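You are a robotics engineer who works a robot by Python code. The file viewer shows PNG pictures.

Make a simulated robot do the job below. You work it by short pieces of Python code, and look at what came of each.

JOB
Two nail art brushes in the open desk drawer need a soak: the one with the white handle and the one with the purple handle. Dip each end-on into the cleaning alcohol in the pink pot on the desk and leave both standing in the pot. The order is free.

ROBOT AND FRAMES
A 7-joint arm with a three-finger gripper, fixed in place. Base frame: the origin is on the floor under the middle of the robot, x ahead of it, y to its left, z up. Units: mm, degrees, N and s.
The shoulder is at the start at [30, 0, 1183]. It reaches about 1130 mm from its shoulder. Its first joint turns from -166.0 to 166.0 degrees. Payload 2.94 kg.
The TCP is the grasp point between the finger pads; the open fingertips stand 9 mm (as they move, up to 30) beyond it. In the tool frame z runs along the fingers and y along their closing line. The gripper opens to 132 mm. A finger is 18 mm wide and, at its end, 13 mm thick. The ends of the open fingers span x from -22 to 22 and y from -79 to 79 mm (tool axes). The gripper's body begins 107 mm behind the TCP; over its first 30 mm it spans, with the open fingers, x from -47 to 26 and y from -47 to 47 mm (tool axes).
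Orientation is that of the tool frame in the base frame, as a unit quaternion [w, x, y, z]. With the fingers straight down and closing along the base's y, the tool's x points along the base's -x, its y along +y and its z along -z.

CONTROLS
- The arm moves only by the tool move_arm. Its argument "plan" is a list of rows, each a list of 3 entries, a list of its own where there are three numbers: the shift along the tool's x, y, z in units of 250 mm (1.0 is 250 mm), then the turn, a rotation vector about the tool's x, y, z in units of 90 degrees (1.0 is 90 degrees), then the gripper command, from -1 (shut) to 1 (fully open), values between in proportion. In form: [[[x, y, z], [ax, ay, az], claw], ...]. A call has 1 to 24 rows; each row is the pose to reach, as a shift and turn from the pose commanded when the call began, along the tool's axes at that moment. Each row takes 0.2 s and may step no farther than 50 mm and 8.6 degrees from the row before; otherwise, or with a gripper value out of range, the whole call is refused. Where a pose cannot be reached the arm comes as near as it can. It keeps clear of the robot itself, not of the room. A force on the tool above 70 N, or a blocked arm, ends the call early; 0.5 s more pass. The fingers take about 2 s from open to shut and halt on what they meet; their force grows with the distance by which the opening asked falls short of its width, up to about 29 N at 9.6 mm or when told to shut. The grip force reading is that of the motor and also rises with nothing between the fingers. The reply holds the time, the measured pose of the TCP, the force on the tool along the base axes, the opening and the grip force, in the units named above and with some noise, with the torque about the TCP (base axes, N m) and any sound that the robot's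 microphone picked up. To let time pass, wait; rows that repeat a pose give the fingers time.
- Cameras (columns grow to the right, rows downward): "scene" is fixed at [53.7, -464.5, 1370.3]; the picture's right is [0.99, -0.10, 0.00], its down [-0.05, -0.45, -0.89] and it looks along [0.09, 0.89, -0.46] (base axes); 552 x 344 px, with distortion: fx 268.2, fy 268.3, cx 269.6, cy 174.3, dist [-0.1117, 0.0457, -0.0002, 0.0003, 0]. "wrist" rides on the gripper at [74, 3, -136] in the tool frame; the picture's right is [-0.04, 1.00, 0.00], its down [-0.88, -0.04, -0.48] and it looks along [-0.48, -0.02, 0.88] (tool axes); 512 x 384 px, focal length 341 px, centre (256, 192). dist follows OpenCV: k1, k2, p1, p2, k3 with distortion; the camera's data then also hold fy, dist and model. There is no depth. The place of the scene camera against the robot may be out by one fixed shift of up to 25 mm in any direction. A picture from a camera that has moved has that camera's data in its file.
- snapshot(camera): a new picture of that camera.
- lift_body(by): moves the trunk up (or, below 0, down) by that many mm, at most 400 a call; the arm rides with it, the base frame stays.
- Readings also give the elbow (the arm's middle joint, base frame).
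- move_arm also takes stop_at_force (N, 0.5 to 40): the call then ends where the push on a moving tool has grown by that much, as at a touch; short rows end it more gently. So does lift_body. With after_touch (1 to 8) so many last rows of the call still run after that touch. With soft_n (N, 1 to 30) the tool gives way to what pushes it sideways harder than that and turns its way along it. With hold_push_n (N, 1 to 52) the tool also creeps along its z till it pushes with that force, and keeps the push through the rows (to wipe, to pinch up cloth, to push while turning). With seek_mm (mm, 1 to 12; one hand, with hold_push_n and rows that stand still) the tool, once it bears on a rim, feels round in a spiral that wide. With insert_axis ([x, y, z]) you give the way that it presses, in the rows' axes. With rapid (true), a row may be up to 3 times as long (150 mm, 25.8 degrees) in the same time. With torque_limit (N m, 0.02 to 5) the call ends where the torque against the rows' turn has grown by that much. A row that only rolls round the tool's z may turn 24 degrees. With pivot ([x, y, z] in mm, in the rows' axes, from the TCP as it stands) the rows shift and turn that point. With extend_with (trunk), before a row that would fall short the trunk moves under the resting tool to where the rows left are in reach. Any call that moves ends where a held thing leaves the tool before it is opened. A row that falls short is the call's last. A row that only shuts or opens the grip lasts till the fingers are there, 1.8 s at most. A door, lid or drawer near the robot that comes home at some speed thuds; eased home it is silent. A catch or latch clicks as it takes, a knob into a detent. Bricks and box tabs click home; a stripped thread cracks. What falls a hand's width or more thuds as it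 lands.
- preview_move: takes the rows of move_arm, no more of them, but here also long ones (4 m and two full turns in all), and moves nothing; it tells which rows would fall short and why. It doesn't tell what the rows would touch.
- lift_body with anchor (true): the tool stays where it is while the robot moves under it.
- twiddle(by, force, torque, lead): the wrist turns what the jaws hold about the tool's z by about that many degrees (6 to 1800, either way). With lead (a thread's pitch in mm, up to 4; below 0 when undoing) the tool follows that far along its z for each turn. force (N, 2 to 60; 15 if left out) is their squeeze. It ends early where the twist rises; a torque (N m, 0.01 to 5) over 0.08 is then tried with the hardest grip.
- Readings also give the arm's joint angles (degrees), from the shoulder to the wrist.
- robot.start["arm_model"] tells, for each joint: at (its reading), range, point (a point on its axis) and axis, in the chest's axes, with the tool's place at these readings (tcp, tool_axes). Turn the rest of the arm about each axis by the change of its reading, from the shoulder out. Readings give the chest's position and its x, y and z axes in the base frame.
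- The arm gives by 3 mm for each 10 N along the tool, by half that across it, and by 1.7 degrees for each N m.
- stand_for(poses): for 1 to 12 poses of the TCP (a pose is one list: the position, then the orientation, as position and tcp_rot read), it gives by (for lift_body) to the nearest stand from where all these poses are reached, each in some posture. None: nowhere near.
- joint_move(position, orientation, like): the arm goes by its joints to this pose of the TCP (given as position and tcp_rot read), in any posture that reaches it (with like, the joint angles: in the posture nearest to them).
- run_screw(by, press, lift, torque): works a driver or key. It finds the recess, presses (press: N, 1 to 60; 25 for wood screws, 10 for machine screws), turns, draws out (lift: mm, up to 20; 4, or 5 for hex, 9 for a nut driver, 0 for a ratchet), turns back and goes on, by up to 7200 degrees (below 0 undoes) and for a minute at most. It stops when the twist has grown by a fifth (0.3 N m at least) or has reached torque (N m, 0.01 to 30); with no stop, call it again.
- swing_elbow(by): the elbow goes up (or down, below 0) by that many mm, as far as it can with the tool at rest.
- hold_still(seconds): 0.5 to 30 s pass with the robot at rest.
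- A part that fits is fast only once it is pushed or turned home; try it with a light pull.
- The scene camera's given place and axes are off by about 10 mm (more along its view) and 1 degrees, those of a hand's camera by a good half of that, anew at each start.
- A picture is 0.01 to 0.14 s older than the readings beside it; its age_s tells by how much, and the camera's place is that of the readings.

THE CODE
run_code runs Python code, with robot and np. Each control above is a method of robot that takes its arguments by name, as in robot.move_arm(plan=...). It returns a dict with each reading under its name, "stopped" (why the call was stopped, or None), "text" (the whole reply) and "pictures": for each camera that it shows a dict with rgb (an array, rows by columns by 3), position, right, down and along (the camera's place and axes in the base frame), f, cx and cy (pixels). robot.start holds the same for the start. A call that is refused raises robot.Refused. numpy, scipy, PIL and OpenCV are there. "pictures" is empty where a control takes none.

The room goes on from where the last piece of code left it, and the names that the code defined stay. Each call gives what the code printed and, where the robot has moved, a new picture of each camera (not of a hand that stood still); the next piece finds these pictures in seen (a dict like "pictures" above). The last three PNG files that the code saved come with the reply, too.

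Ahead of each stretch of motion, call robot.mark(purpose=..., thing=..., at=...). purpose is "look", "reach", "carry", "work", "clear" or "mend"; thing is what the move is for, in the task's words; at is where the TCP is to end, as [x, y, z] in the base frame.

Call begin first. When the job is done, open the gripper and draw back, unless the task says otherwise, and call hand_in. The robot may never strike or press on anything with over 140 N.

Request:
begin()

```text
The code runs in /workdir/runs/start0.
t: 0.0
position: [210.1, 546.2, 1192.3]
tcp_rot: [0.0, 0.0, 1.0, -0.001]
wrist_force: [0.2, -0.7, -0.1]
wrist_torque: [0.01, 0.01, 0.03]
gripper_width: 131.9
grasp_force: 0.1
joint angles: [-71.8, 7.2, 20.9, 84.0, 0.0, 67.6, 71.8]
elbow: [82.0, 165.3, 1583.1]
trunk travel left (down, up): [-247.0, 293.0]
chest position: [1.5, 5.5, 1182.4]
chest axes: [[1.0, -0.0002, -0.0017], [0.0002, 1.0, -0.0046], [0.0017, 0.0046, 1.0]]
at 0 s; pictures: scene, wrist
```

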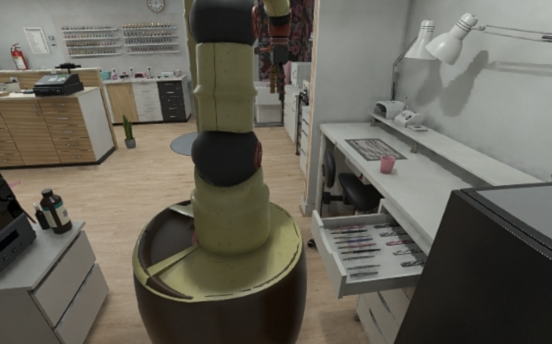

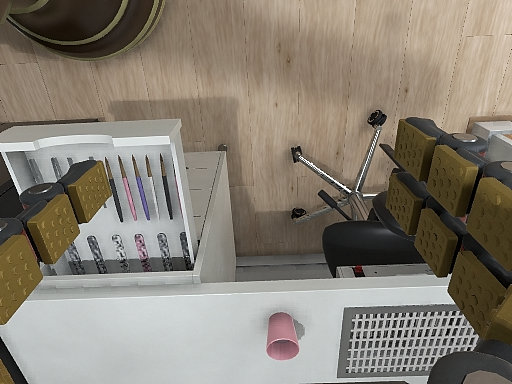

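```python
import numpy as np, cv2
from PIL import Image
s=robot.start
for k,v in s.items():
    if k!='pictures': print(k,v)
for c,p in s['pictures'].items():
    print(c,{k:v for k,v in p.items() if k!='rgb'})
def save(img,name,box=None,sc=3):
    im=Image.fromarray(np.asarray(img).astype(np.uint8))
    if box: im=im.crop(box)
    im=im.resize((int(im.width*sc),int(im.height*sc)),Image.BICUBIC); im.save(name)
save(s['pictures']['scene']['rgb'],'a.png',(280,100,500,320),5)
save(s['pictures']['wrist']['rgb'],'b.png',None,2.5)
save(s['pictures']['wrist']['rgb'],'c.png',(0,110,240,300),5)
```

```text
stopped None
text t: 0.0
position: [210.1, 546.2, 1192.3]
tcp_rot: [0.0, 0.0, 1.0, -0.001]
wrist_force: [0.2, -0.7, -0.1]
wrist_torque: [0.01, 0.01, 0.03]
gripper_width: 131.9
grasp_force: 0.1
joint angles: [-71.8, 7.2, 20.9, 84.0, 0.0, 67.6, 71.8]
elbow: [82.0, 165.3, 1583.1]
trunk travel left (down, up): [-247.0, 293.0]
chest position: [1.5, 5.5, 1182.4]
chest axes: [[1.0, -0.0002, -0.0017], [0.0002, 1.0, -0.0046], [0.0017, 0.0046, 1.0]]
t 0.0
position [210.1, 546.2, 1192.3]
tcp_rot [0.0, 0.0, 1.0, -0.001]
wrist_force [0.2, -0.7, -0.1]
wrist_torque [0.01, 0.01, 0.03]
gripper_width 131.9
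grasp_force 0.1
joint angles [-71.8, 7.2, 20.9, 84.0, 0.0, 67.6, 71.8]
elbow [82.0, 165.3, 1583.1]
trunk travel left (down, up) [-247.0, 293.0]
chest position [1.5, 5.5, 1182.4]
chest axes [[1.0, -0.0002, -0.0017], [0.0002, 1.0, -0.0046], [0.0017, 0.0046, 1.0]]
arm_model {'at': [-71.77, 7.23, 20.94, 84.03, 0.02, 67.6, 71.77], 'range': [[-164.0, 164.0], [-84.0, 118.0], [-26.0, 95.0], [2.0, 147.0], [-164.0, 164.0], [-115.0, 115.0], [-172.0, 172.0]], 'point': [[28.2, -4.7, -176.9], [27.9, -5.5, 1.1], [36.4, 20.2, 223.1], [80.5, 154.4, 401.3], [123.7, 285.6, 390.5], [205.2, 532.9, 285.8], [205.4, 533.5, 215.8]], 'axis': [[0.0017, 0.0046, -1.0], [-0.9498, 0.3128, -0.0002], [-0.9498, 0.3128, -0.0002], [-0.9498, 0.3128, -0.0002], [0.2903, 0.8812, -0.3732], [-0.9498, 0.313, 0.0002], [0.0025, 0.0081, -1.0]], 'slides': [False, False, False, False, False, False, False], 'tcp': [205.9, 535.1, 17.8], 'tool_axes': [[-1.0, 0.0002, -0.0025], [0.0002, 1.0, 0.0081], [0.0025, 0.0081, -1.0]]}
scene {'position': array([  53.7, -464.5, 1370.3]), 'right': array([ 0.9947, -0.1024,  0.    ]), 'down': array([-0.0466, -0.4529, -0.8904]), 'along': array([ 0.0912,  0.8857, -0.4552]), 'f': 268.2, 'cx': 269.6, 'cy': 174.3, 'fy': 268.3, 'dist': array([-0.1117,  0.0457, -0.0002,  0.0003,  0.    ]), 'model': 'radial', 'age_s': 0.047}
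wrist {'position': array([ 136.9,  550.3, 1328.1]), 'right': array([4.33e-02, 9.99e-01, 9.00e-04]), 'down': array([ 0.8798, -0.0385,  0.4738]), 'along': array([ 0.4734, -0.0197, -0.8807]), 'f': 340.8, 'cx': 256.0, 'cy': 192.0, 'age_s': 0.02}
at 0 s; pictures: a.png, b.png, c.png
```

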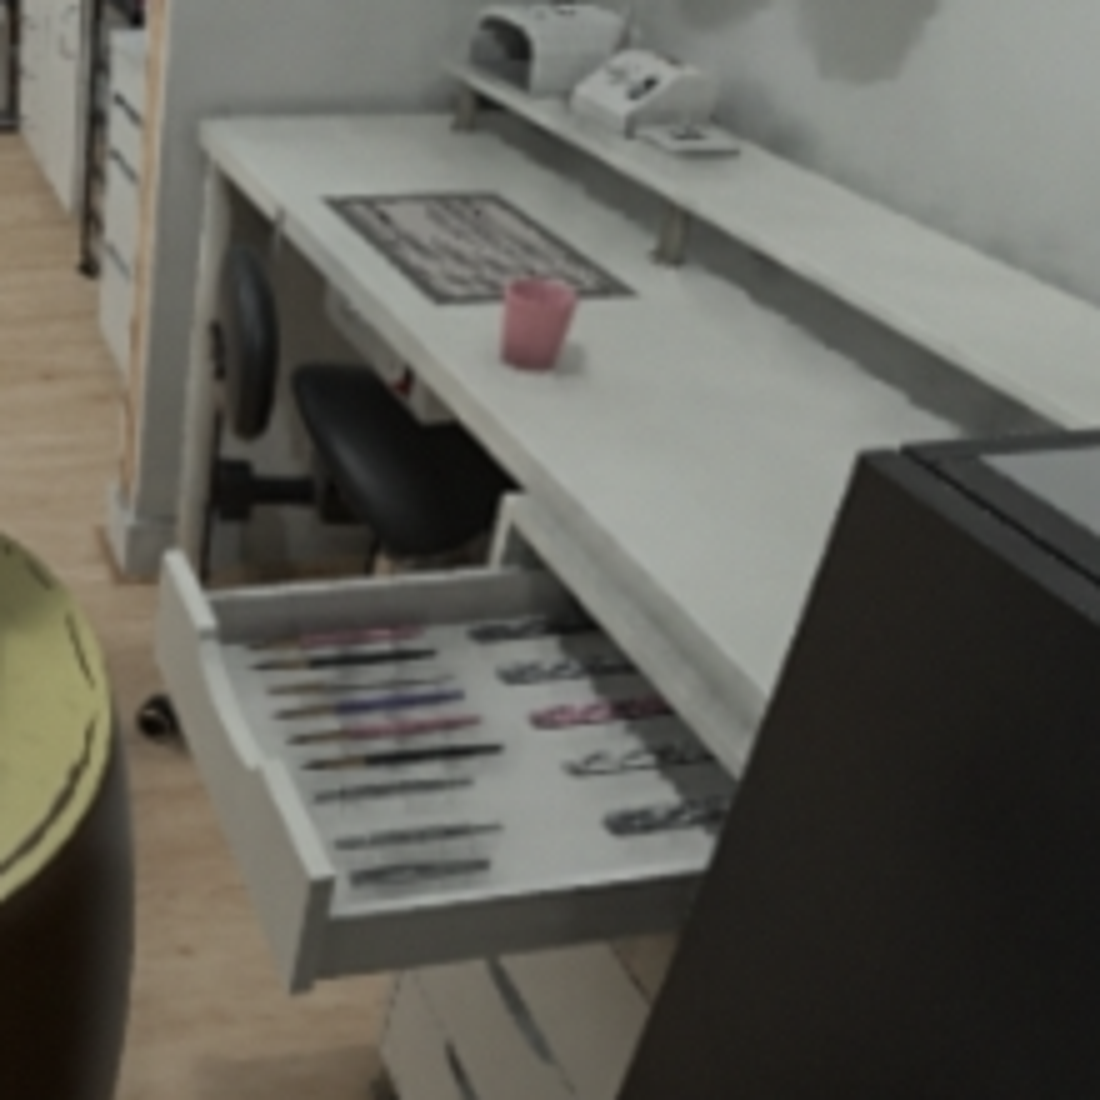

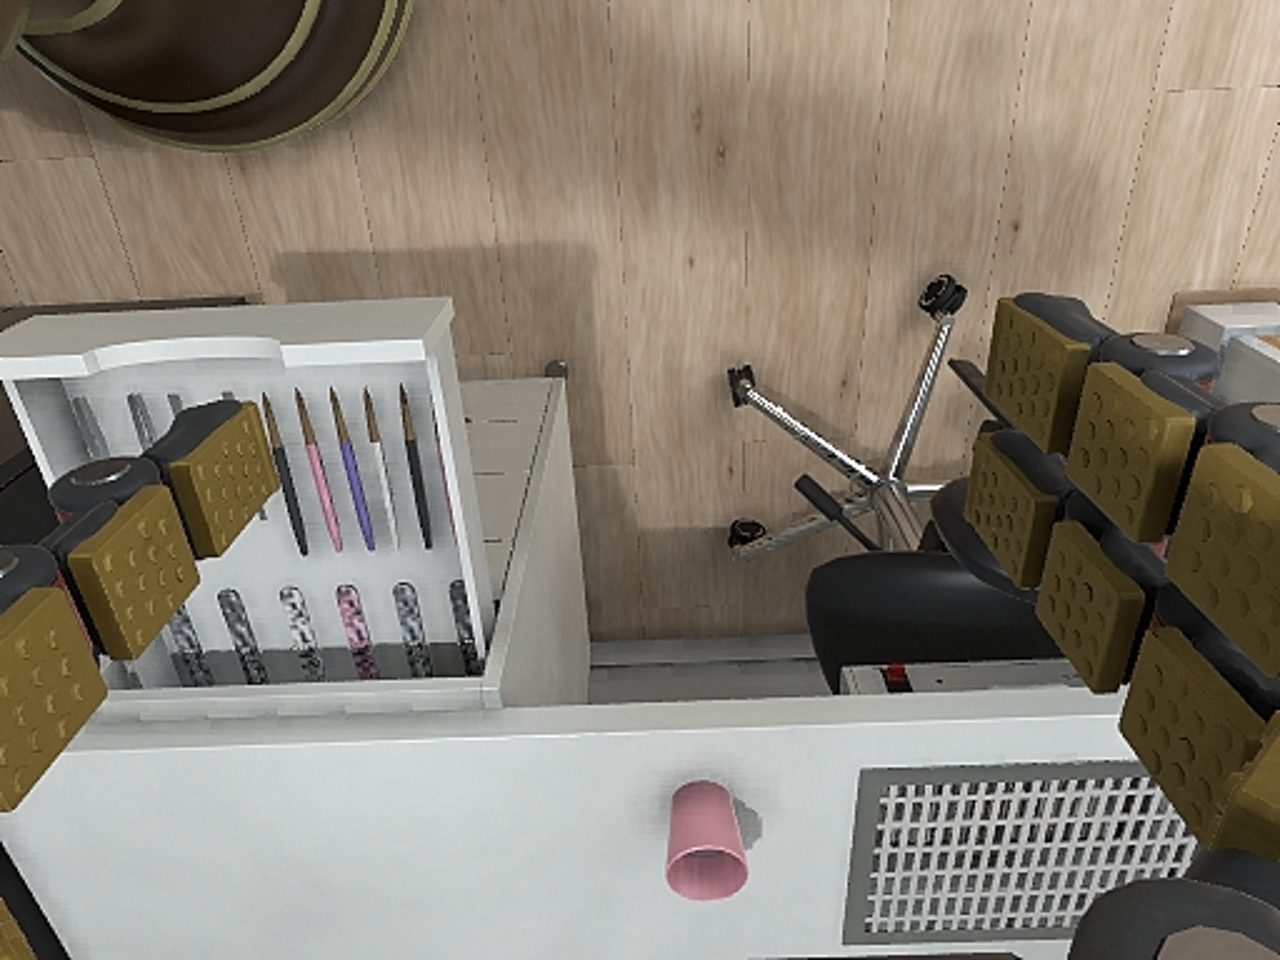

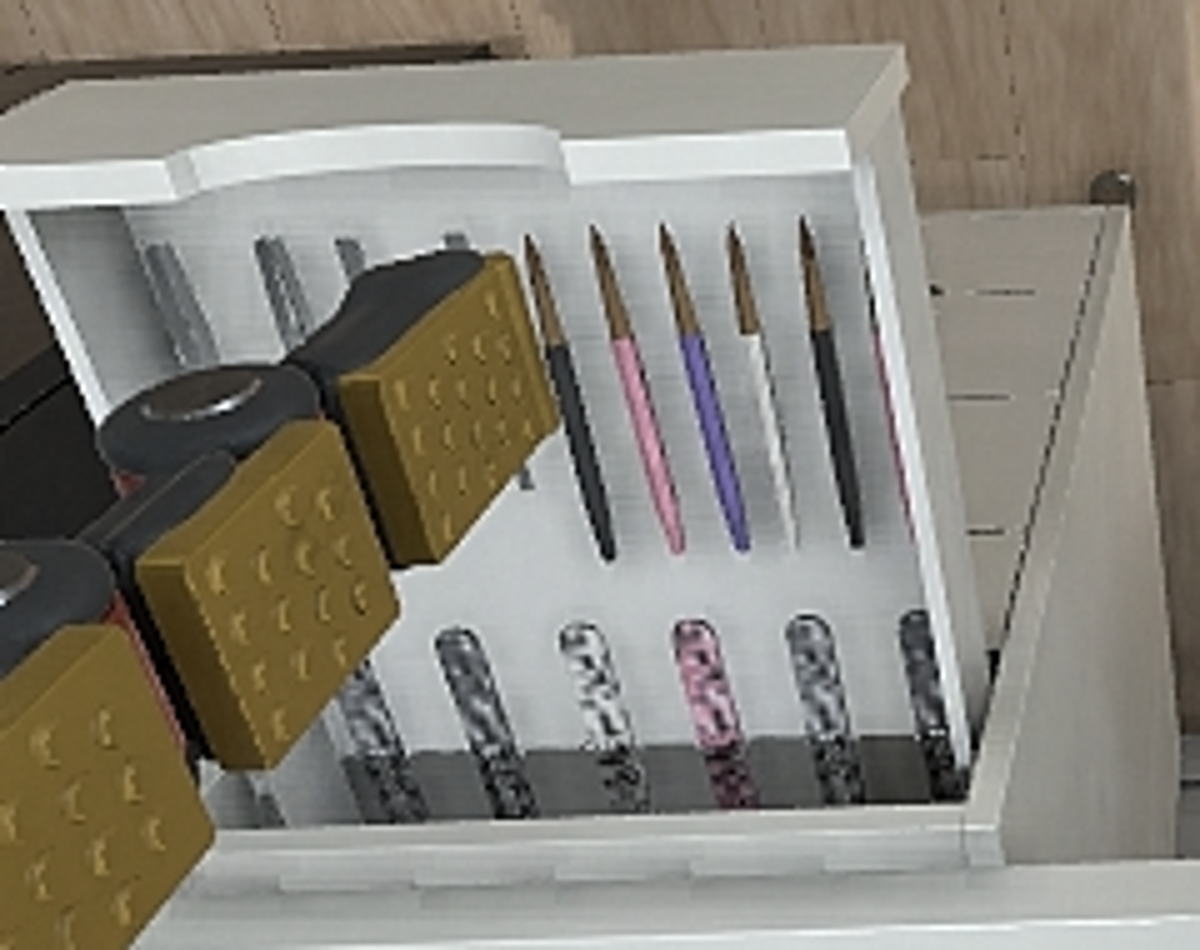

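```python
from scipy.spatial.transform import Rotation as Rot
def ray(p,u,v):
    if 'dist' in p:
        K=np.array([[p['f'],0,p['cx']],[0,p['fy'],p['cy']],[0,0,1]])
        x,y=cv2.undistortPoints(np.array([[[u,v]]],float),K,np.array(p['dist']))[0,0]
    else:
        x,y=(u-p['cx'])/p['f'],(v-p['cy'])/p['f']
    d=x*np.array(p['right'])+y*np.array(p['down'])+np.array(p['along'])
    return np.array(p['position'],float),d/np.linalg.norm(d)
def tri(*rs):
    A=np.zeros((3,3));b=np.zeros(3)
    for o,d in rs:
        M=np.eye(3)-np.outer(d,d);A+=M;b+=M@o
    X=np.linalg.solve(A,b)
    return X.round(1),[round(float(np.linalg.norm(np.cross(X-o,d))),1) for o,d in rs]
def onz(p,u,v,z):
    o,d=ray(p,u,v);return (o+d*(z-o[2])/d[2]).round(1)
def proj(p,X):
    X=np.array(X,float)-p['position']
    c=np.array([X@p['right'],X@p['down'],X@p['along']])
    x,y=c[0]/c[2],c[1]/c[2]
    if 'dist' in p:
        k1,k2,p1,p2,k3=p['dist'];r2=x*x+y*y;g=1+k1*r2+k2*r2*r2
        x,y=x*g+2*p1*x*y+p2*(r2+2*x*x),y*g+p1*(r2+2*y*y)+2*p2*x*y
    return np.array([p['f']*x+p['cx'],p.get('fy',p['f'])*y+p['cy']])
S0=s['pictures']['scene'];W0=s['pictures']['wrist']
sa=lambda x,y:(280+x/5,100+y/5)
wb=lambda x,y:(x/2.5,y/2.5)
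wc=lambda x,y:(x/5,110+y/5)
pts={'purple end':(sa(465,694),wc(743,550)),'purple ferr':(sa(340,708),wc(692,336)),'purple tip':(sa(272,716),wc(662,222)),
'white tip':(sa(265,692),wc(730,222)),'black end':(sa(437,653),wc(858,547)),'black tip':(sa(250,668),wc(803,215)),
'pink end':(sa(481,719),wc(679,553)),'black2 end':(sa(503,747),wc(611,560)),
'pot rim':(sa(540,289),wb(707,872)),'pot base':(sa(530,358),wb(703,803)),
'front top corner':(sa(175,550),wc(850,150)),'vent corner':(sa(438,304),wb(862,768)),'vent c2':(sa(638,295),wb(843,944)),'cab corner':(sa(505,495),wb(497,686))}
for k,(a,b) in pts.items(): print(k,tri(ray(S0,*a),ray(W0,*b)))
```

```text
purple end (array([542.6, 290.9, 678.6]), [4.0, 4.0])
purple ferr (array([437.7, 288.8, 676.7]), [2.6, 2.6])
purple tip (array([384.3, 287.3, 676.3]), [4.2, 4.2])
white tip (array([386.5, 314.9, 676.1]), [3.3, 3.3])
black end (array([542.6, 343. , 678.3]), [4.7, 4.7])
black tip (array([384.2, 345.2, 675.7]), [3.9, 3.9])
pink end (array([542.6, 261.8, 678.6]), [4.2, 4.2])
black2 end (array([545.3, 230.1, 678.5]), [4.0, 4.0])
pot rim (array([707.2, 577.1, 894.3]), [4.1, 4.1])
pot base (array([713.6, 578.7, 823. ]), [4.6, 4.6])
front top corner (array([327.5, 393. , 761.9]), [4.1, 4.1])
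vent corner (array([680.2, 709.4, 821.3]), [4.7, 4.7])
vent c2 (array([904.7, 708.3, 824.5]), [6.1, 6.1])
cab corner (array([613.5, 411.3, 783.2]), [4.6, 4.6])
at 0 s; pictures: none, as the robot has not moved
```

```python
for n,(x,y),z in [('desk edge top',(300,743),822),('desk edge top',(700,729),822),('desk edge low',(700,703),785),('side wall top',(432,360),740),('side wall top',(482,650),740),('front inner top',(420,358),762),('rim L',(666,872),894),('rim R',(748,872),894),('shelf',(900,956),900)]:
    print(n,onz(W0,*wb(x,y),z))
am=s['arm_model']
CH=np.array(s['chest axes']).T; CP=np.array(s['chest position'])
def fk(q,cp=None,allp=False):
    cp=CP if cp is None else cp
    R=np.eye(3);t=np.zeros(3);P=[]
    for i in range(7):
        a=np.array(am['axis'][i]);a/=np.linalg.norm(a);p=np.array(am['point'][i])
        P.append(CH@(R@p+t)+cp)
        Ri=Rot.from_rotvec(a*np.radians(q[i]-am['at'][i])).as_matrix()
        t=R@(p-Ri@p)+t;R=R@Ri
    X=CH@(R@np.array(am['tcp'])+t)+cp; M=CH@R@np.array(am['tool_axes']).T
    return (X,M,P) if allp else (X,M)
from scipy.optimize import least_squares
lo,hi=np.array(am['range']).T
def ik(X,M,q0):
    q0=np.clip(np.array(q0,float),lo+.01,hi-.01)
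    def f(q):
        x,m=fk(q);return np.r_[x-X,300*Rot.from_matrix(m@M.T).as_rotvec(),0.01*(q-q0)]
    r=least_squares(f,q0,bounds=(lo,hi));return r.x,np.linalg.norm(r.fun[:6])
RA=np.diag([-1.,1,-1]);RB=np.diag([1.,-1,-1])
Ry=lambda d:Rot.from_euler('y',d,degrees=True).as_matrix()
Rz=lambda d:Rot.from_euler('z',d,degrees=True).as_matrix()
Rx=lambda d:Rot.from_euler('x',d,degrees=True).as_matrix()
from scipy.spatial.transform import Slerp
for nm,R0,j7 in [('A',RA,32),('B',RB,-148)]:
  for az in (0,-20,20,40):
    q=np.array(s['joint angles']);q[6]=j7
    q,e=ik(np.array([500,317,700.]),R0,q);print(nm,az,'grasp',q.round(),round(e,1))
    q,e=ik(np.array([500,317,850.]),R0,q);print('   lift',q.round(),round(e,1))
    R1=Rz(az)@Ry(-80)@R0
    sl=Slerp([0,1],Rot.from_matrix([R0,R1]))
    for t in np.linspace(0.1,1,10):
        q,e=ik((1-t)*np.array([500,317,850.])+t*np.array([700,578,1040.]),sl(t).as_matrix(),q)
        if round(t*10)%5==0: print('   ',round(t,1),q.round(),round(e,1))
    q,e=ik(np.array([715,578,950.]),Rz(az)@Ry(-70)@R0,q);print('   in',q.round(),round(e,1))
```

```text
desk edge top [638.1 254.  822. ]
desk edge top [637.1 577.2 822. ]
desk edge low [644.2 579.4 785. ]
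side wall top [347.2 390.1 740. ]
side wall top [616.2 391.3 740. ]
front inner top [337.5 387.9 762. ]
rim L [713.  545.8 894. ]
rim R [715.8 608.8 894. ]
shelf [817.  733.6 900. ]
A 0 grasp [-34.  42.  42.  75.   0.  22.  34.] 0.0
   lift [-34.  26.  38.  85.   0.  32.  34.] 0.0
    0.5 [-48.  15.  59.  62. -65.  32. 102.] 0.0
    1.0 [ -55.   36.   60.   31. -104.   56.  128.] 0.0
   in [-53.  45.  54.  29. -96.  49. 124.] 0.0
A -20 grasp [-34.  42.  42.  75.   0.  22.  34.] 0.0
   lift [-34.  26.  38.  85.   0.  32.  34.] 0.0
    0.5 [-51.  24.  49.  63. -60.  42. 105.] 0.0
    1.0 [-58.  58.  33.  29. -87.  74. 119.] 0.0
   in [-56.  66.  28.  26. -79.  68. 116.] 0.0
A 20 grasp [-34.  42.  42.  75.   0.  22.  34.] 0.0
   lift [-34.  26.  38.  85.   0.  32.  34.] 0.0
    0.5 [-45.   6.  72.  57. -66.  21.  94.] 0.0
    1.0 [ -49.   22.   92.    7. -122.   34.  132.] 0.0
   in [ -48.   32.   83.   11. -114.   29.  127.] 0.0
A 40 grasp [-34.  42.  42.  75.   0.  22.  34.] 0.0
   lift [-34.  26.  38.  85.   0.  32.  34.] 0.0
    0.5 [-41.  -0.  80.  54. -52.  10.  72.] 0.0
    1.0 [ -43.   16.   95.   12. -164.   23.  166.] 18.3
   in [ -41.   28.   93.    2. -164.   12.  165.] 12.0
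B 0 grasp [ -34.   42.   42.   75.    0.   22. -146.] 0.0
   lift [ -34.   26.   38.   85.    0.   32. -146.] 0.0
    0.5 [-48.  15.  59.  62. -65.  32. -78.] 0.0
    1.0 [ -55.   36.   60.   31. -104.   56.  -52.] 0.0
   in [-53.  45.  54.  29. -96.  49. -56.] 0.0
B -20 grasp [ -34.   42.   42.   75.    0.   22. -146.] 0.0
   lift [ -34.   26.   38.   85.    0.   32. -146.] 0.0
    0.5 [-51.  24.  49.  63. -60.  42. -75.] 0.0
    1.0 [-58.  58.  33.  29. -87.  74. -61.] 0.0
   in [-56.  66.  28.  26. -79.  68. -64.] 0.0
B 20 grasp [ -34.   42.   42.   75.    0.   22. -146.] 0.0
   lift [ -34.   26.   38.   85.    0.   32. -146.] 0.0
    0.5 [-45.   6.  72.  57. -66.  21. -86.] 0.0
    1.0 [ -49.   22.   92.    7. -122.   34.  -48.] 0.0
   in [ -48.   32.   83.   11. -114.   29.  -53.] 0.0
B 40 grasp [ -34.   42.   42.   75.    0.   22. -146.] 0.0
   lift [ -34.   26.   38.   85.    0.   32. -146.] 0.0
    0.5 [ -41.   -0.   80.   54.  -52.   10. -108.] 0.0
    1.0 [ -43.   16.   95.   12. -164.   23.  -14.] 18.3
   in [ -41.   28.   93.    2. -164.   12.  -15.] 12.0
at 0 s; pictures: none, as the robot has not moved
```

```python
print('black cabinet foot',onz(W0,*wb(247,298),0))
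def q2R(q): return Rot.from_quat([q[1],q[2],q[3],q[0]]).as_matrix()
cmd={'p':np.array(s['position']),'R':q2R(s['tcp_rot']),'g':1.0}
G=lambda w: w/66-1
def rows_of(poses):
    out=[]
    for p,R,g in poses:
        out.append([list(map(float,cmd['R'].T@(np.array(p)-cmd['p'])/250)),list(map(float,Rot.from_matrix(cmd['R'].T@R).as_rotvec()/(np.pi/2))),float(g)])
    return out
def steps(poses):
    pp,RR=cmd['p'],cmd['R'];a=b=0
    for p,R,g in poses:
        a=max(a,np.linalg.norm(np.array(p)-pp));b=max(b,np.degrees(Rot.from_matrix(RR.T@R).magnitude()));pp,RR=np.array(p),R
    return round(a,1),round(b,2)
def run(poses,**kw):
    global last
    r=robot.move_arm(plan=rows_of(poses),**kw);last=r
    if r['stopped']:
        cmd.update(p=np.array(r['position']),R=q2R(r['tcp_rot']),g=poses[-1][2])
    else:
        cmd.update(p=np.array(poses[-1][0],float),R=poses[-1][1],g=poses[-1][2])
    print(r['text']);return r
def prof(n,k=3):
    v=np.array([min(1,(i+1)/(k+1),(n-i)/(k+1)) for i in range(n)]);return np.cumsum(v)/v.sum()
p0=cmd['p'].copy();p1=np.array([502,316,830.])
poses=[]
for t in prof(24,2):
    poses.append((p0+(p1-p0)*np.array([1-(1-t)**1.4,1-(1-t)**1.4,t]),RA@Rz(-180*t),1+(G(16)-1)*min(1,t*1.4)))
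print(steps(poses))
print(robot.preview_move(plan=rows_of(poses))['text'])
```

```text
black cabinet foot [495.8 -88.2   0. ]
(np.float64(28.3), np.float64(8.18))
every row is in reach
at 0 s; pictures: scene, wrist
```

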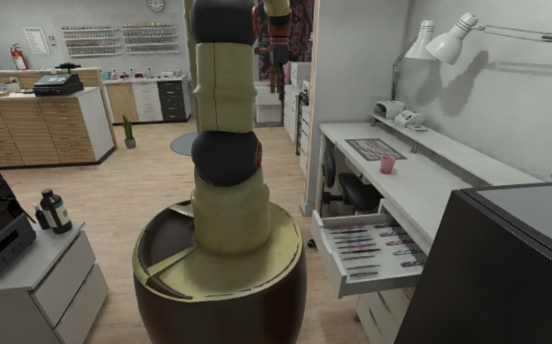

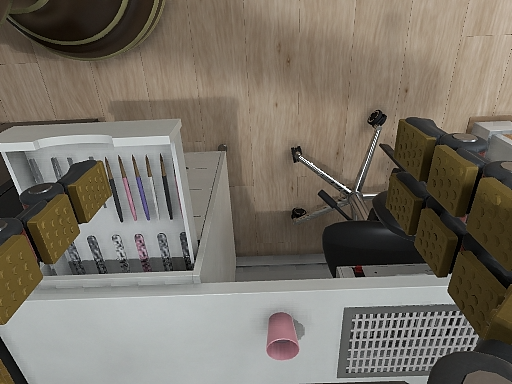

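```python
robot.mark(purpose='reach',thing='nail art brush with the white handle',at=[502,316,700])
r=run(poses)
W1=r['pictures']['wrist'];S1=r['pictures']['scene']
print({k:v for k,v in W1.items() if k!='rgb'})
save(W1['rgb'],'a.png',None,2.5)
save(S1['rgb'],'b.png',(280,100,500,320),5)
```

```text
t: 6.1
position: [498.9, 314.1, 830.6]
tcp_rot: [0.0, 1.0, -0.001, -0.001]
wrist_force: [0.4, -0.2, -0.5]
wrist_torque: [-0.03, 0.03, 0.02]
gripper_width: 15.9
grasp_force: 0.0
joint angles: [-33.7, 26.1, 38.9, 85.3, 0.1, 29.5, -146.5]
elbow: [296.1, 174.9, 1443.1]
joints allow a turn about the tool's z of: [310.0, -20.0]
trunk travel left (down, up): [-247.0, 293.0]
chest position: [5.8, 4.1, 1181.9]
chest axes: [[1.0, 0.0, -0.0043], [0.0, 1.0, -0.0035], [0.0043, 0.0035, 1.0]]
Traceback (most recent call last):
  File "code5", line 4, in <module>
    W1=r['pictures']['wrist'];S1=r['pictures']['scene']
       ~~~~~~~~~~~~~^^^^^^^^^
KeyError: 'wrist'
at 6 s; pictures: scene, wrist
```

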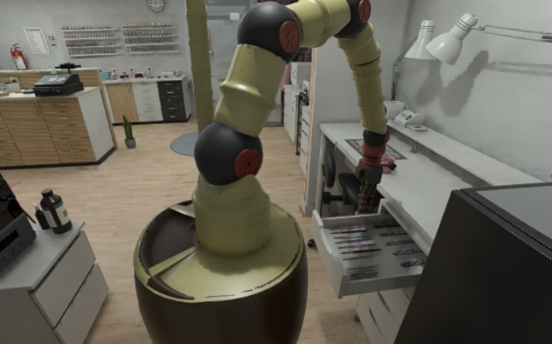

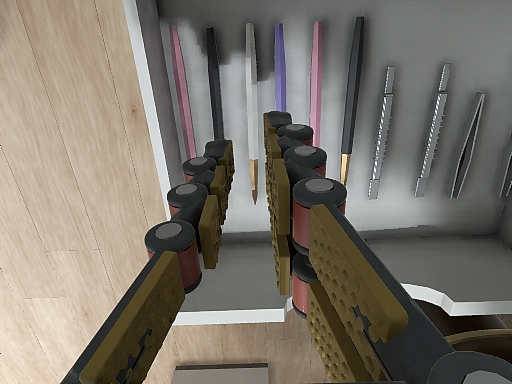

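```python
def snap(c,n=4):
    ps=[robot.snapshot(camera=c) for i in range(n)]
    p=dict(ps[-1]['pictures'][c]);p['rgb']=np.mean([x['pictures'][c]['rgb'] for x in ps],0)
    for k in('position','right','down','along'): p[k]=np.mean([x['pictures'][c][k] for x in ps],0)
    p['rd']=ps[-1]
    return p
W1=snap('wrist');S1=snap('scene')
print({k:v for k,v in W1.items() if k not in('rgb','rd')});print(W1['rd']['text'])
save(W1['rgb'],'a.png',(150,0,390,240),5)
save(S1['rgb'],'b.png',(300,120,440,300),6)
save(W1['rgb'],'c.png',None,2.5)
```

```text
{'position': array([573.6, 310.9, 966.4]), 'right': array([-4.260e-02, -9.991e-01,  7.000e-04]), 'down': array([-0.8783,  0.0377,  0.4765]), 'along': array([-0.4762,  0.0196, -0.8791]), 'f': 340.8, 'cx': 256.0, 'cy': 192.0, 'age_s': 0.045}
taken
at 6 s; pictures: a.png, b.png, c.png
```

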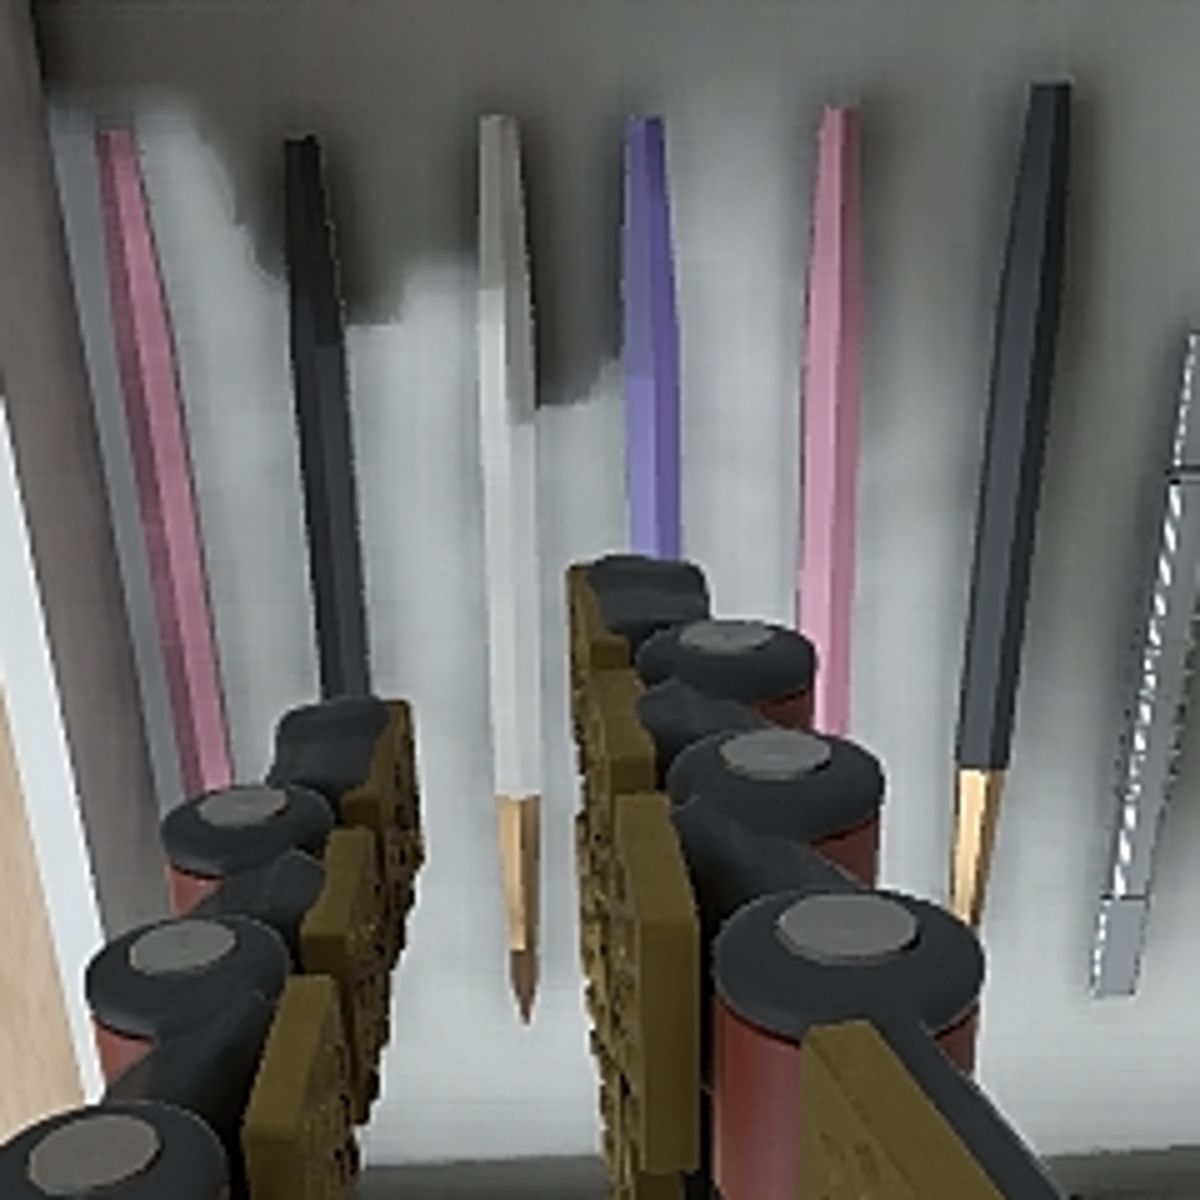

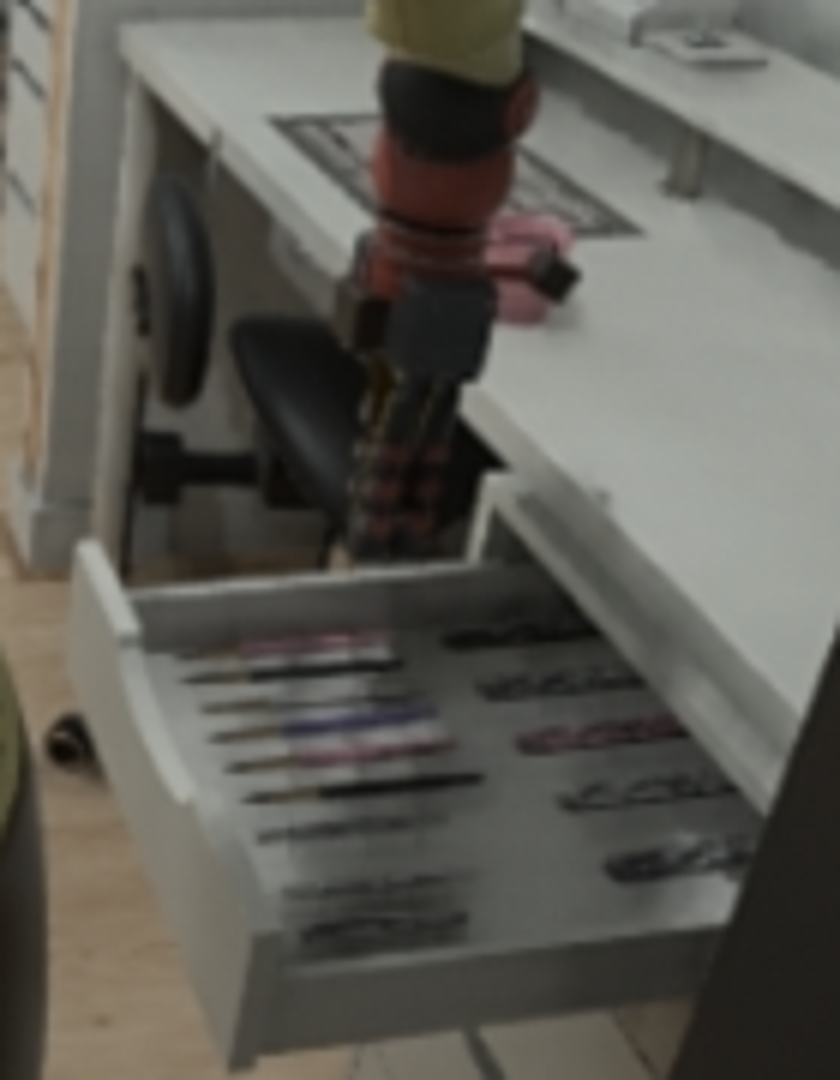

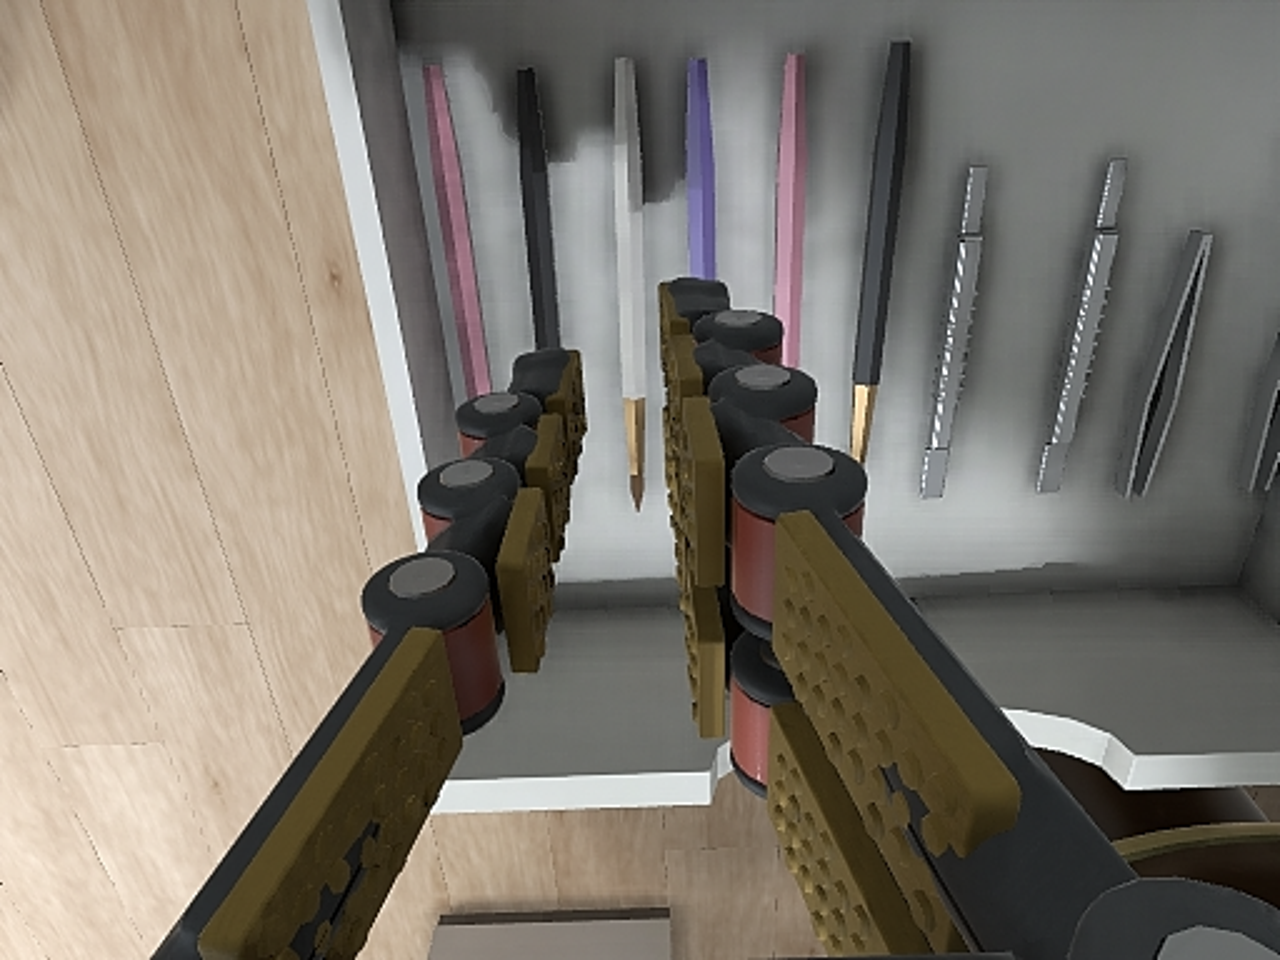

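```python
w1=lambda x,y:(150+x/5,y/5)
for k,a,b in [('purple end',w1(646,117),wc(743,550)),('black end',w1(302,138),wc(858,547)),('pink end',w1(841,107),wc(679,553)),('black2 end',w1(1051,83),wc(611,560)),('white ferr',w1(518,797),wc(750,334)),('white tip',w1(527,1024),wc(730,220)),('black2 ferr',w1(982,769),wc(555,344))]:
    print(k,tri(ray(W1,*a),ray(W0,*b)),onz(W1,*a,677))
for k,a in [('white end',w1(498,115)),('white mid',w1(509,420)),('purple mid',w1(653,420)),('purple mid2',w1(656,550)),('black mid',w1(324,420)),('pink mid',w1(831,420)),('pL',w1(626,420)),('pR',w1(681,420))]:
    print(k,onz(W1,*a,677))
P1=np.array(last['position']);R1=q2R(last['tcp_rot'])
def toolray(W,P,R,u,v):
    o,d=ray(W,u,v);return R.T@(o-P),R.T@d
for k,a,x in [('R tip inner near',w1(567,568),22),('R tip outer near',w1(700,562),22),('L tip inner near',w1(411,702),9),('L tip outer near',w1(285,712),9),('L tip inner far',w1(424,860),-9)]:
    o,d=toolray(W1,P1,R1,*a);print(k,(o+d*(x-o[0])/d[0]).round(1))
print(o)
for z in (0,10,20,30): print(z,(proj(S1,P1+[0,-15,-z])-[300,120])*6)
```

```text
purple end (array([559.2, 288.2, 663. ]), [5.0, 5.0]) [562.  293.5 677. ]
black end (array([558.1, 342.8, 667.6]), [5.3, 5.3]) [561.4 346.2 677. ]
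pink end (array([559.8, 257.2, 661.3]), [4.4, 4.4]) [562.1 263.9 677. ]
black2 end (array([562.2, 223.9, 660.2]), [3.9, 3.9]) [564.  232.3 677. ]
white ferr (array([445.6, 314.4, 669.1]), [4.4, 4.4]) [451.  318.1 677. ]
white tip (array([394.2, 315. , 666.3]), [4.2, 4.2]) [402.5 318.6 677. ]
black2 ferr (array([447. , 227.3, 665.9]), [3.1, 3.1]) [452.8 233.4 677. ]
white end [563.3 316.  677. ]
white mid [518.2 316.5 677. ]
purple mid [517.1 292.8 677. ]
purple mid2 [495.5 292.5 677. ]
black mid [519.5 347.  677. ]
pink mid [515.9 263.5 677. ]
pL [517.3 297.2 677. ]
pR [516.9 288.2 677. ]
R tip inner near [22.   5.2 54. ]
R tip outer near [22.  20.2 54.3]
L tip inner near [  9.  -13.   48.1]
L tip outer near [  9.  -27.1  46.4]
L tip inner far [ -9.  -12.6  44.3]
[  74.43450173    3.0508655  -135.9491345 ]
0 [417.34471152 513.24141463]
10 [414.47416852 526.92163545]
20 [411.62205644 540.46818969]
30 [408.78838281 553.88242785]
at 6 s; pictures: none, as the robot has not moved
```

```python
save(W0['rgb'],'a.png',(370,105,470,235),9)
save(W0['rgb'],'b.png',(50,135,190,235),9)
save(W1['rgb'],'c.png',(190,100,320,210),9)
for X in [(22,66,9),(4,66,9),(-4,66,9),(-22,66,9),(9,-66,9),(-9,-66,9)]:
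    u=proj(W0,np.array(s['position'])+q2R(s['tcp_rot'])@X);print(X,u.round(1),((u-[370,105])*9).round(),((u-[50,135])*9).round())
```

```text
(22, 66, 9) [400.6 133.2] [275. 254.] [3155.  -16.]
(4, 66, 9) [394.5 170.2] [220. 587.] [3100.  317.]
(-4, 66, 9) [392.  185.5] [198. 724.] [3078.  454.]
(-22, 66, 9) [386.8 217.2] [ 151. 1010.] [3031.  740.]
(9, -66, 9) [111.7 172. ] [-2325.   603.] [555. 333.]
(-9, -66, 9) [120.6 205.2] [-2244.   901.] [636. 631.]
at 6 s; pictures: a.png, b.png, c.png
```

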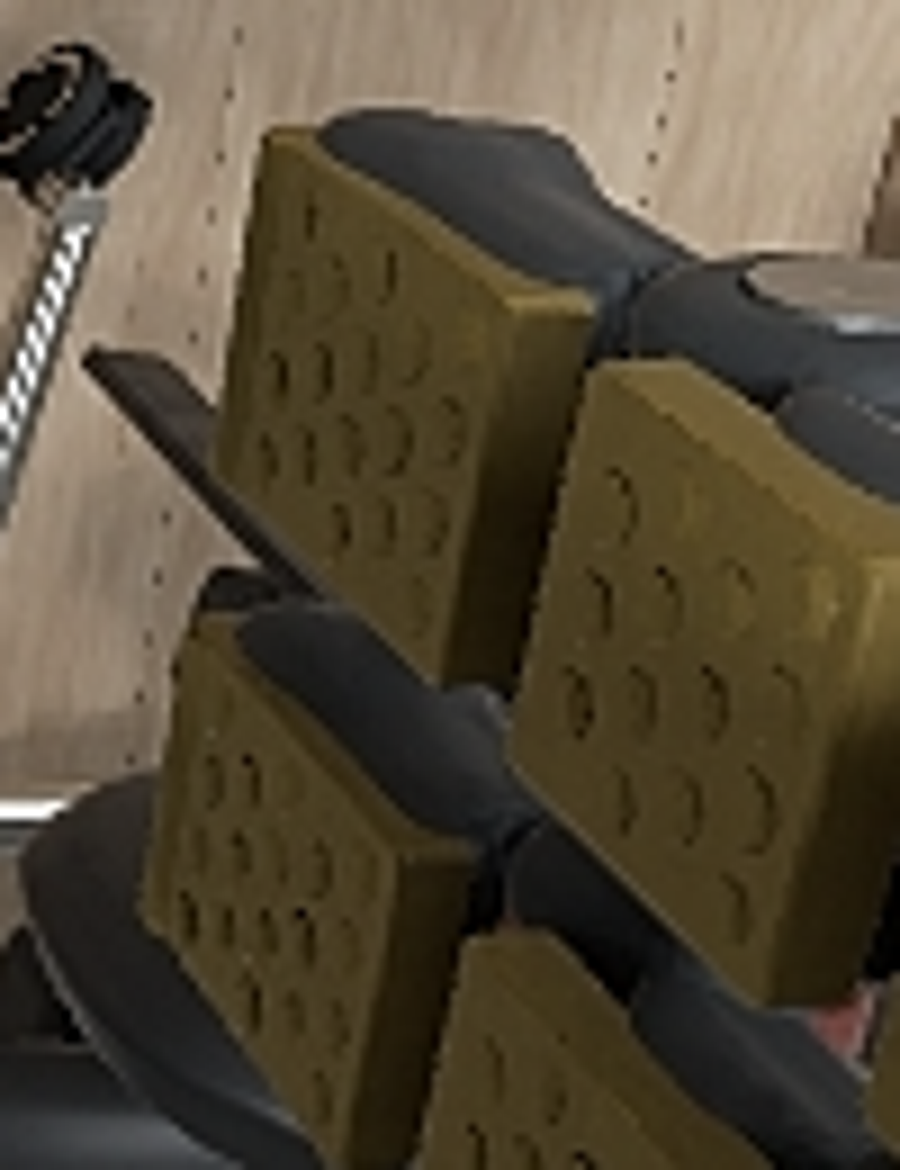

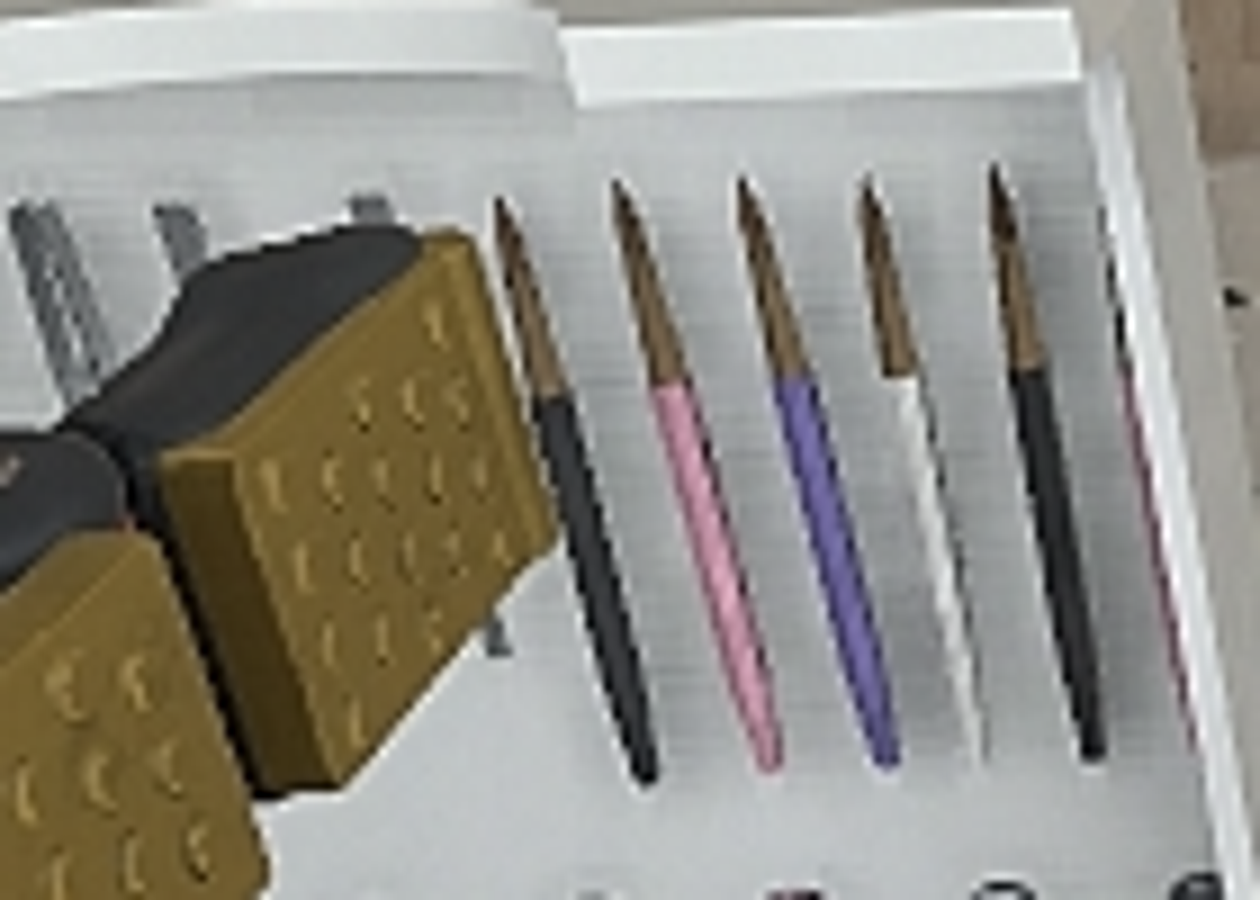

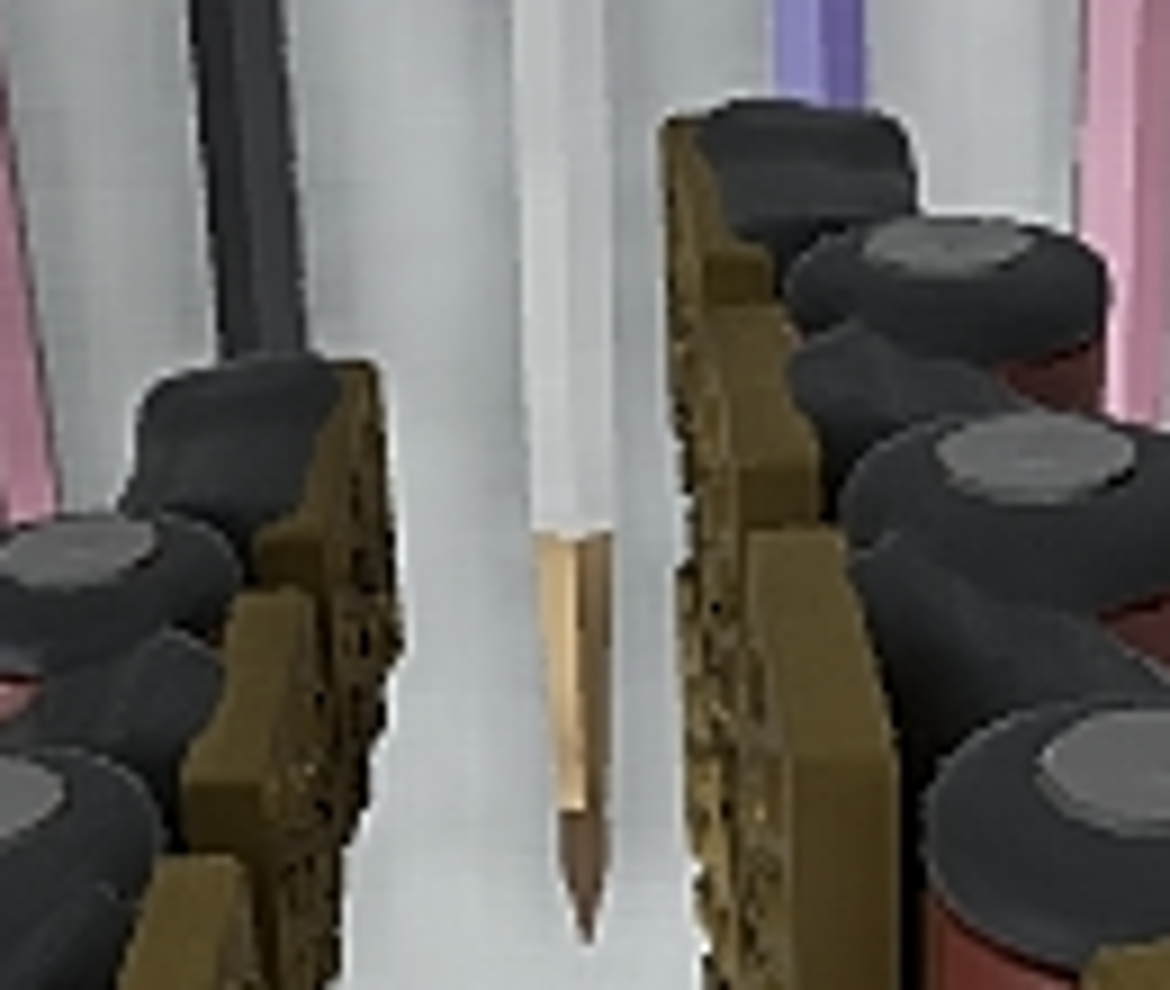

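```python
P0=np.array(s['position']);R0=q2R(s['tcp_rot'])
def camM(p):
    M=np.array([p['right'],p['down'],p['along']]).T;u,_,vt=np.linalg.svd(M);return u@vt
Ct=np.array([74.2,3.3,-135.9]); CRt=Rot.from_matrix([R0.T@camM(W0),R1.T@camM(W1)]).mean().as_matrix()
print(R0.T@(W0['position']-P0),R1.T@(W1['position']-P1))
def toolpose(W):
    R=camM(W)@CRt.T;return W['position']-R@Ct,R
def corrW(W,e):
    P,R=toolpose(W);M=R@Rot.from_rotvec(np.radians(e[3:6])).as_matrix()@CRt
    return dict(W,position=P+R@(Ct+e[:3]),right=M[:,0],down=M[:,1],along=M[:,2])
def corrT(e):
    M=Rot.from_rotvec(np.radians(e[3:6])).as_matrix()@CRt
    return dict(f=340.8,cx=256,cy=192,position=Ct+e[:3],right=M[:,0],down=M[:,1],along=M[:,2])
def corrS(S,e):
    M=Rot.from_rotvec(np.radians(e[3:6])).as_matrix()@camM(S)
    return dict(S,position=S['position']+e[:3],right=M[:,0],down=M[:,1],along=M[:,2])
A9=lambda x,y:(370+x/9,105+y/9);B9=lambda x,y:(50+x/9,135+y/9);C9=lambda x,y:(190+x/9,100+y/9)
views={'W0':W0,'W1':W1,'S':S0}
obs={k:[('S',a,0.7),('W0',b,0.6)] for k,(a,b) in pts.items()}
obs['pot base']=[('S',sa(530,358),1.2),('W0',wb(703,803),1.5)]
obs['front top corner']=[('S',sa(166,553),1),('W0',B9(1072,12),.6)]
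obs['cab corner']=[('S',sa(505,495),1.2),('W0',wb(497,680),1.5)]
obs['purple end'].append(('W1',w1(646,117),.6));obs['black end'].append(('W1',w1(302,138),.6));obs['pink end'].append(('W1',w1(841,107),.6));obs['black2 end'].append(('W1',w1(1051,83),.6))
obs['white tip'].append(('W1',w1(527,1024),.6))
obs['white ferr']=[('W0',B9(901,375),.6),('W1',C9(573,535),.8)]
obs['black2 ferr']=[('W0',B9(552,397),.6),('W1',w1(982,769),.8),('S',sa(367,758),1)]
obs['notch in']=[('W0',B9(578,107),.6),('W1',wb(710,772),.8),('S',sa(217,631),1)]
obs['notch out']=[('W0',B9(560,28),.6),('W1',wb(710,803),.8)]
fing=[((22,66,0),A9(265,133),0),((4,66,0),A9(215,478),0),((-4,66,0),A9(190,618),0),((-22,66,0),A9(140,918),0),((9,-66,0),B9(472,235),0),((-9,-66,0),B9(558,540),0),
((22,7.95,0),C9(660,122),1),((9,-7.95,0),C9(380,365),1),((-9,-7.95,0),C9(403,650),1)]
flat=['purple end','purple ferr','purple tip','white tip','black end','black tip','pink end','black2 end','white ferr','black2 ferr']
def bundle(extra=None,pr=True):
    names=list(obs)
    X0=[tri(*[ray(views[v],*u) for v,u,_ in obs[k]])[0] for k in names]
    def f(x):
        ew,es,zt,ch,zf=x[:6],x[6:12],x[12:14],x[14],x[15];X=dict(zip(names,x[16:].reshape(-1,3)))
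        V={k:(corrS(v,es) if k[0]=='S' else corrW(v,ew)) for k,v in views.items()}
        r=[ew[:3]/4,ew[3:]/.6,es[:3]/15,es[3:]/1,[(zt[0]-8.5)/1.5,(zt[1]-29)/6,(ch-.3)/.7]]
        for k in names:
            for v,u,sg in obs[k]: r.append((proj(V[v],X[k])-u)/sg)
            if k in flat: r.append([(X[k][2]-zf)/1.5])
        T=corrT(ew)
        for Xf,u,i in fing: r.append((proj(T,[Xf[0],Xf[1]+np.sign(Xf[1])*ch,zt[i]])-u)/1.0)
        if extra: r.append(extra(x,X,V))
        return np.concatenate(r)
    r=least_squares(f,np.r_[np.zeros(12),9,30,0,670,np.ravel(X0)],loss='soft_l1')
    sd=np.sqrt(np.diag(np.linalg.inv(r.jac.T@r.jac)));x=r.x
    print('ew',x[:6].round(2),sd[:6].round(2),'\nes',x[6:12].round(2),'\nzt,ch,zf',x[12:16].round(1),sd[12:16].round(1),'rms',np.sqrt(np.mean(r.fun**2)).round(2),'max',abs(r.fun).max().round(1))
    X=dict(zip(names,x[16:].reshape(-1,3)))
    if pr:
        for k,d in zip(names,sd[16:].reshape(-1,3)): print(k,X[k].round(1),d.round(1))
    return x[:6],x[6:12],X,x[12:16]
ew,es,X,misc=bundle()
Wc=corrW(W1,ew)
for k,a in [('white end',w1(498,115)),('white mid',w1(509,420)),('white ferr',w1(518,797)),('white tip',w1(527,1024)),('purple end',w1(646,117)),('purple mid',w1(653,420)),('purple mid2',w1(656,550)),('black mid',w1(324,420)),('pink mid',w1(831,420)),('pL',w1(626,420)),('pR',w1(681,420))]:
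    print(k,onz(Wc,*a,misc[3]))
```

```text
[  73.2           3.82839207 -135.80792839] [  74.43450173    3.0508655  -135.9491345 ]
ew [-6.87  3.2   0.77  0.06 -0.17  0.29] [0.68 0.31 1.53 0.09 0.18 0.15] 
es [ 5.18  2.36  4.24  0.14 -0.02 -0.61] 
zt,ch,zf [8.500e+00 2.820e+01 3.000e-01 6.808e+02] [1.4 1.7 0.3 3.4] rms 0.31 max 1.7
purple end [554.4 290.9 680.7] [0.6 0.6 3.7]
purple ferr [446.9 290.3 680.6] [1.7 1.4 3.7]
purple tip [394.5 289.2 680.6] [1.4 1.4 3.6]
white tip [396.8 316.5 680.1] [1.2 0.6 3.2]
black end [554.1 342.8 681. ] [0.5 0.6 3.7]
black tip [394.5 347.1 680.6] [1.4 1.3 3.7]
pink end [554.3 261.8 680.7] [0.6 0.8 3.8]
black2 end [556.1 230.7 680.9] [0.6 1.2 3.7]
pot rim [722.5 577.  895.2] [5.7 1.6 5.3]
pot base [728.7 578.5 824.5] [7.4 3.4 7.4]
front top corner [331.9 394.3 764.7] [1.9 1.6 5.2]
vent corner [696.  710.1 822.5] [6.6 2.7 6.9]
vent c2 [924.3 708.6 826.1] [9.6 3.1 7.5]
cab corner [623.3 411.  783.2] [5.5 3.1 6.7]
white ferr [445.4 315.7 681.3] [1.  0.6 3.4]
black2 ferr [447.1 232.6 681.5] [1.1 1.  3.4]
notch in [346.2 295.1 764.7] [1.3 0.7 2.3]
notch out [330.6 295.2 764. ] [1.3 0.7 2.2]
white end [555.8 313.1 680.8]
white mid [511.3 313.8 680.8]
white ferr [445.1 315.7 680.8]
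white tip [397.3 316.4 680.8]
purple end [554.4 290.9 680.8]
purple mid [510.2 290.5 680.8]
purple mid2 [488.9 290.2 680.8]
black mid [512.8 343.8 680.8]
pink mid [508.9 261.6 680.8]
pL [510.4 294.8 680.8]
pR [510.  285.9 680.8]
at 6 s; pictures: none, as the robot has not moved
```

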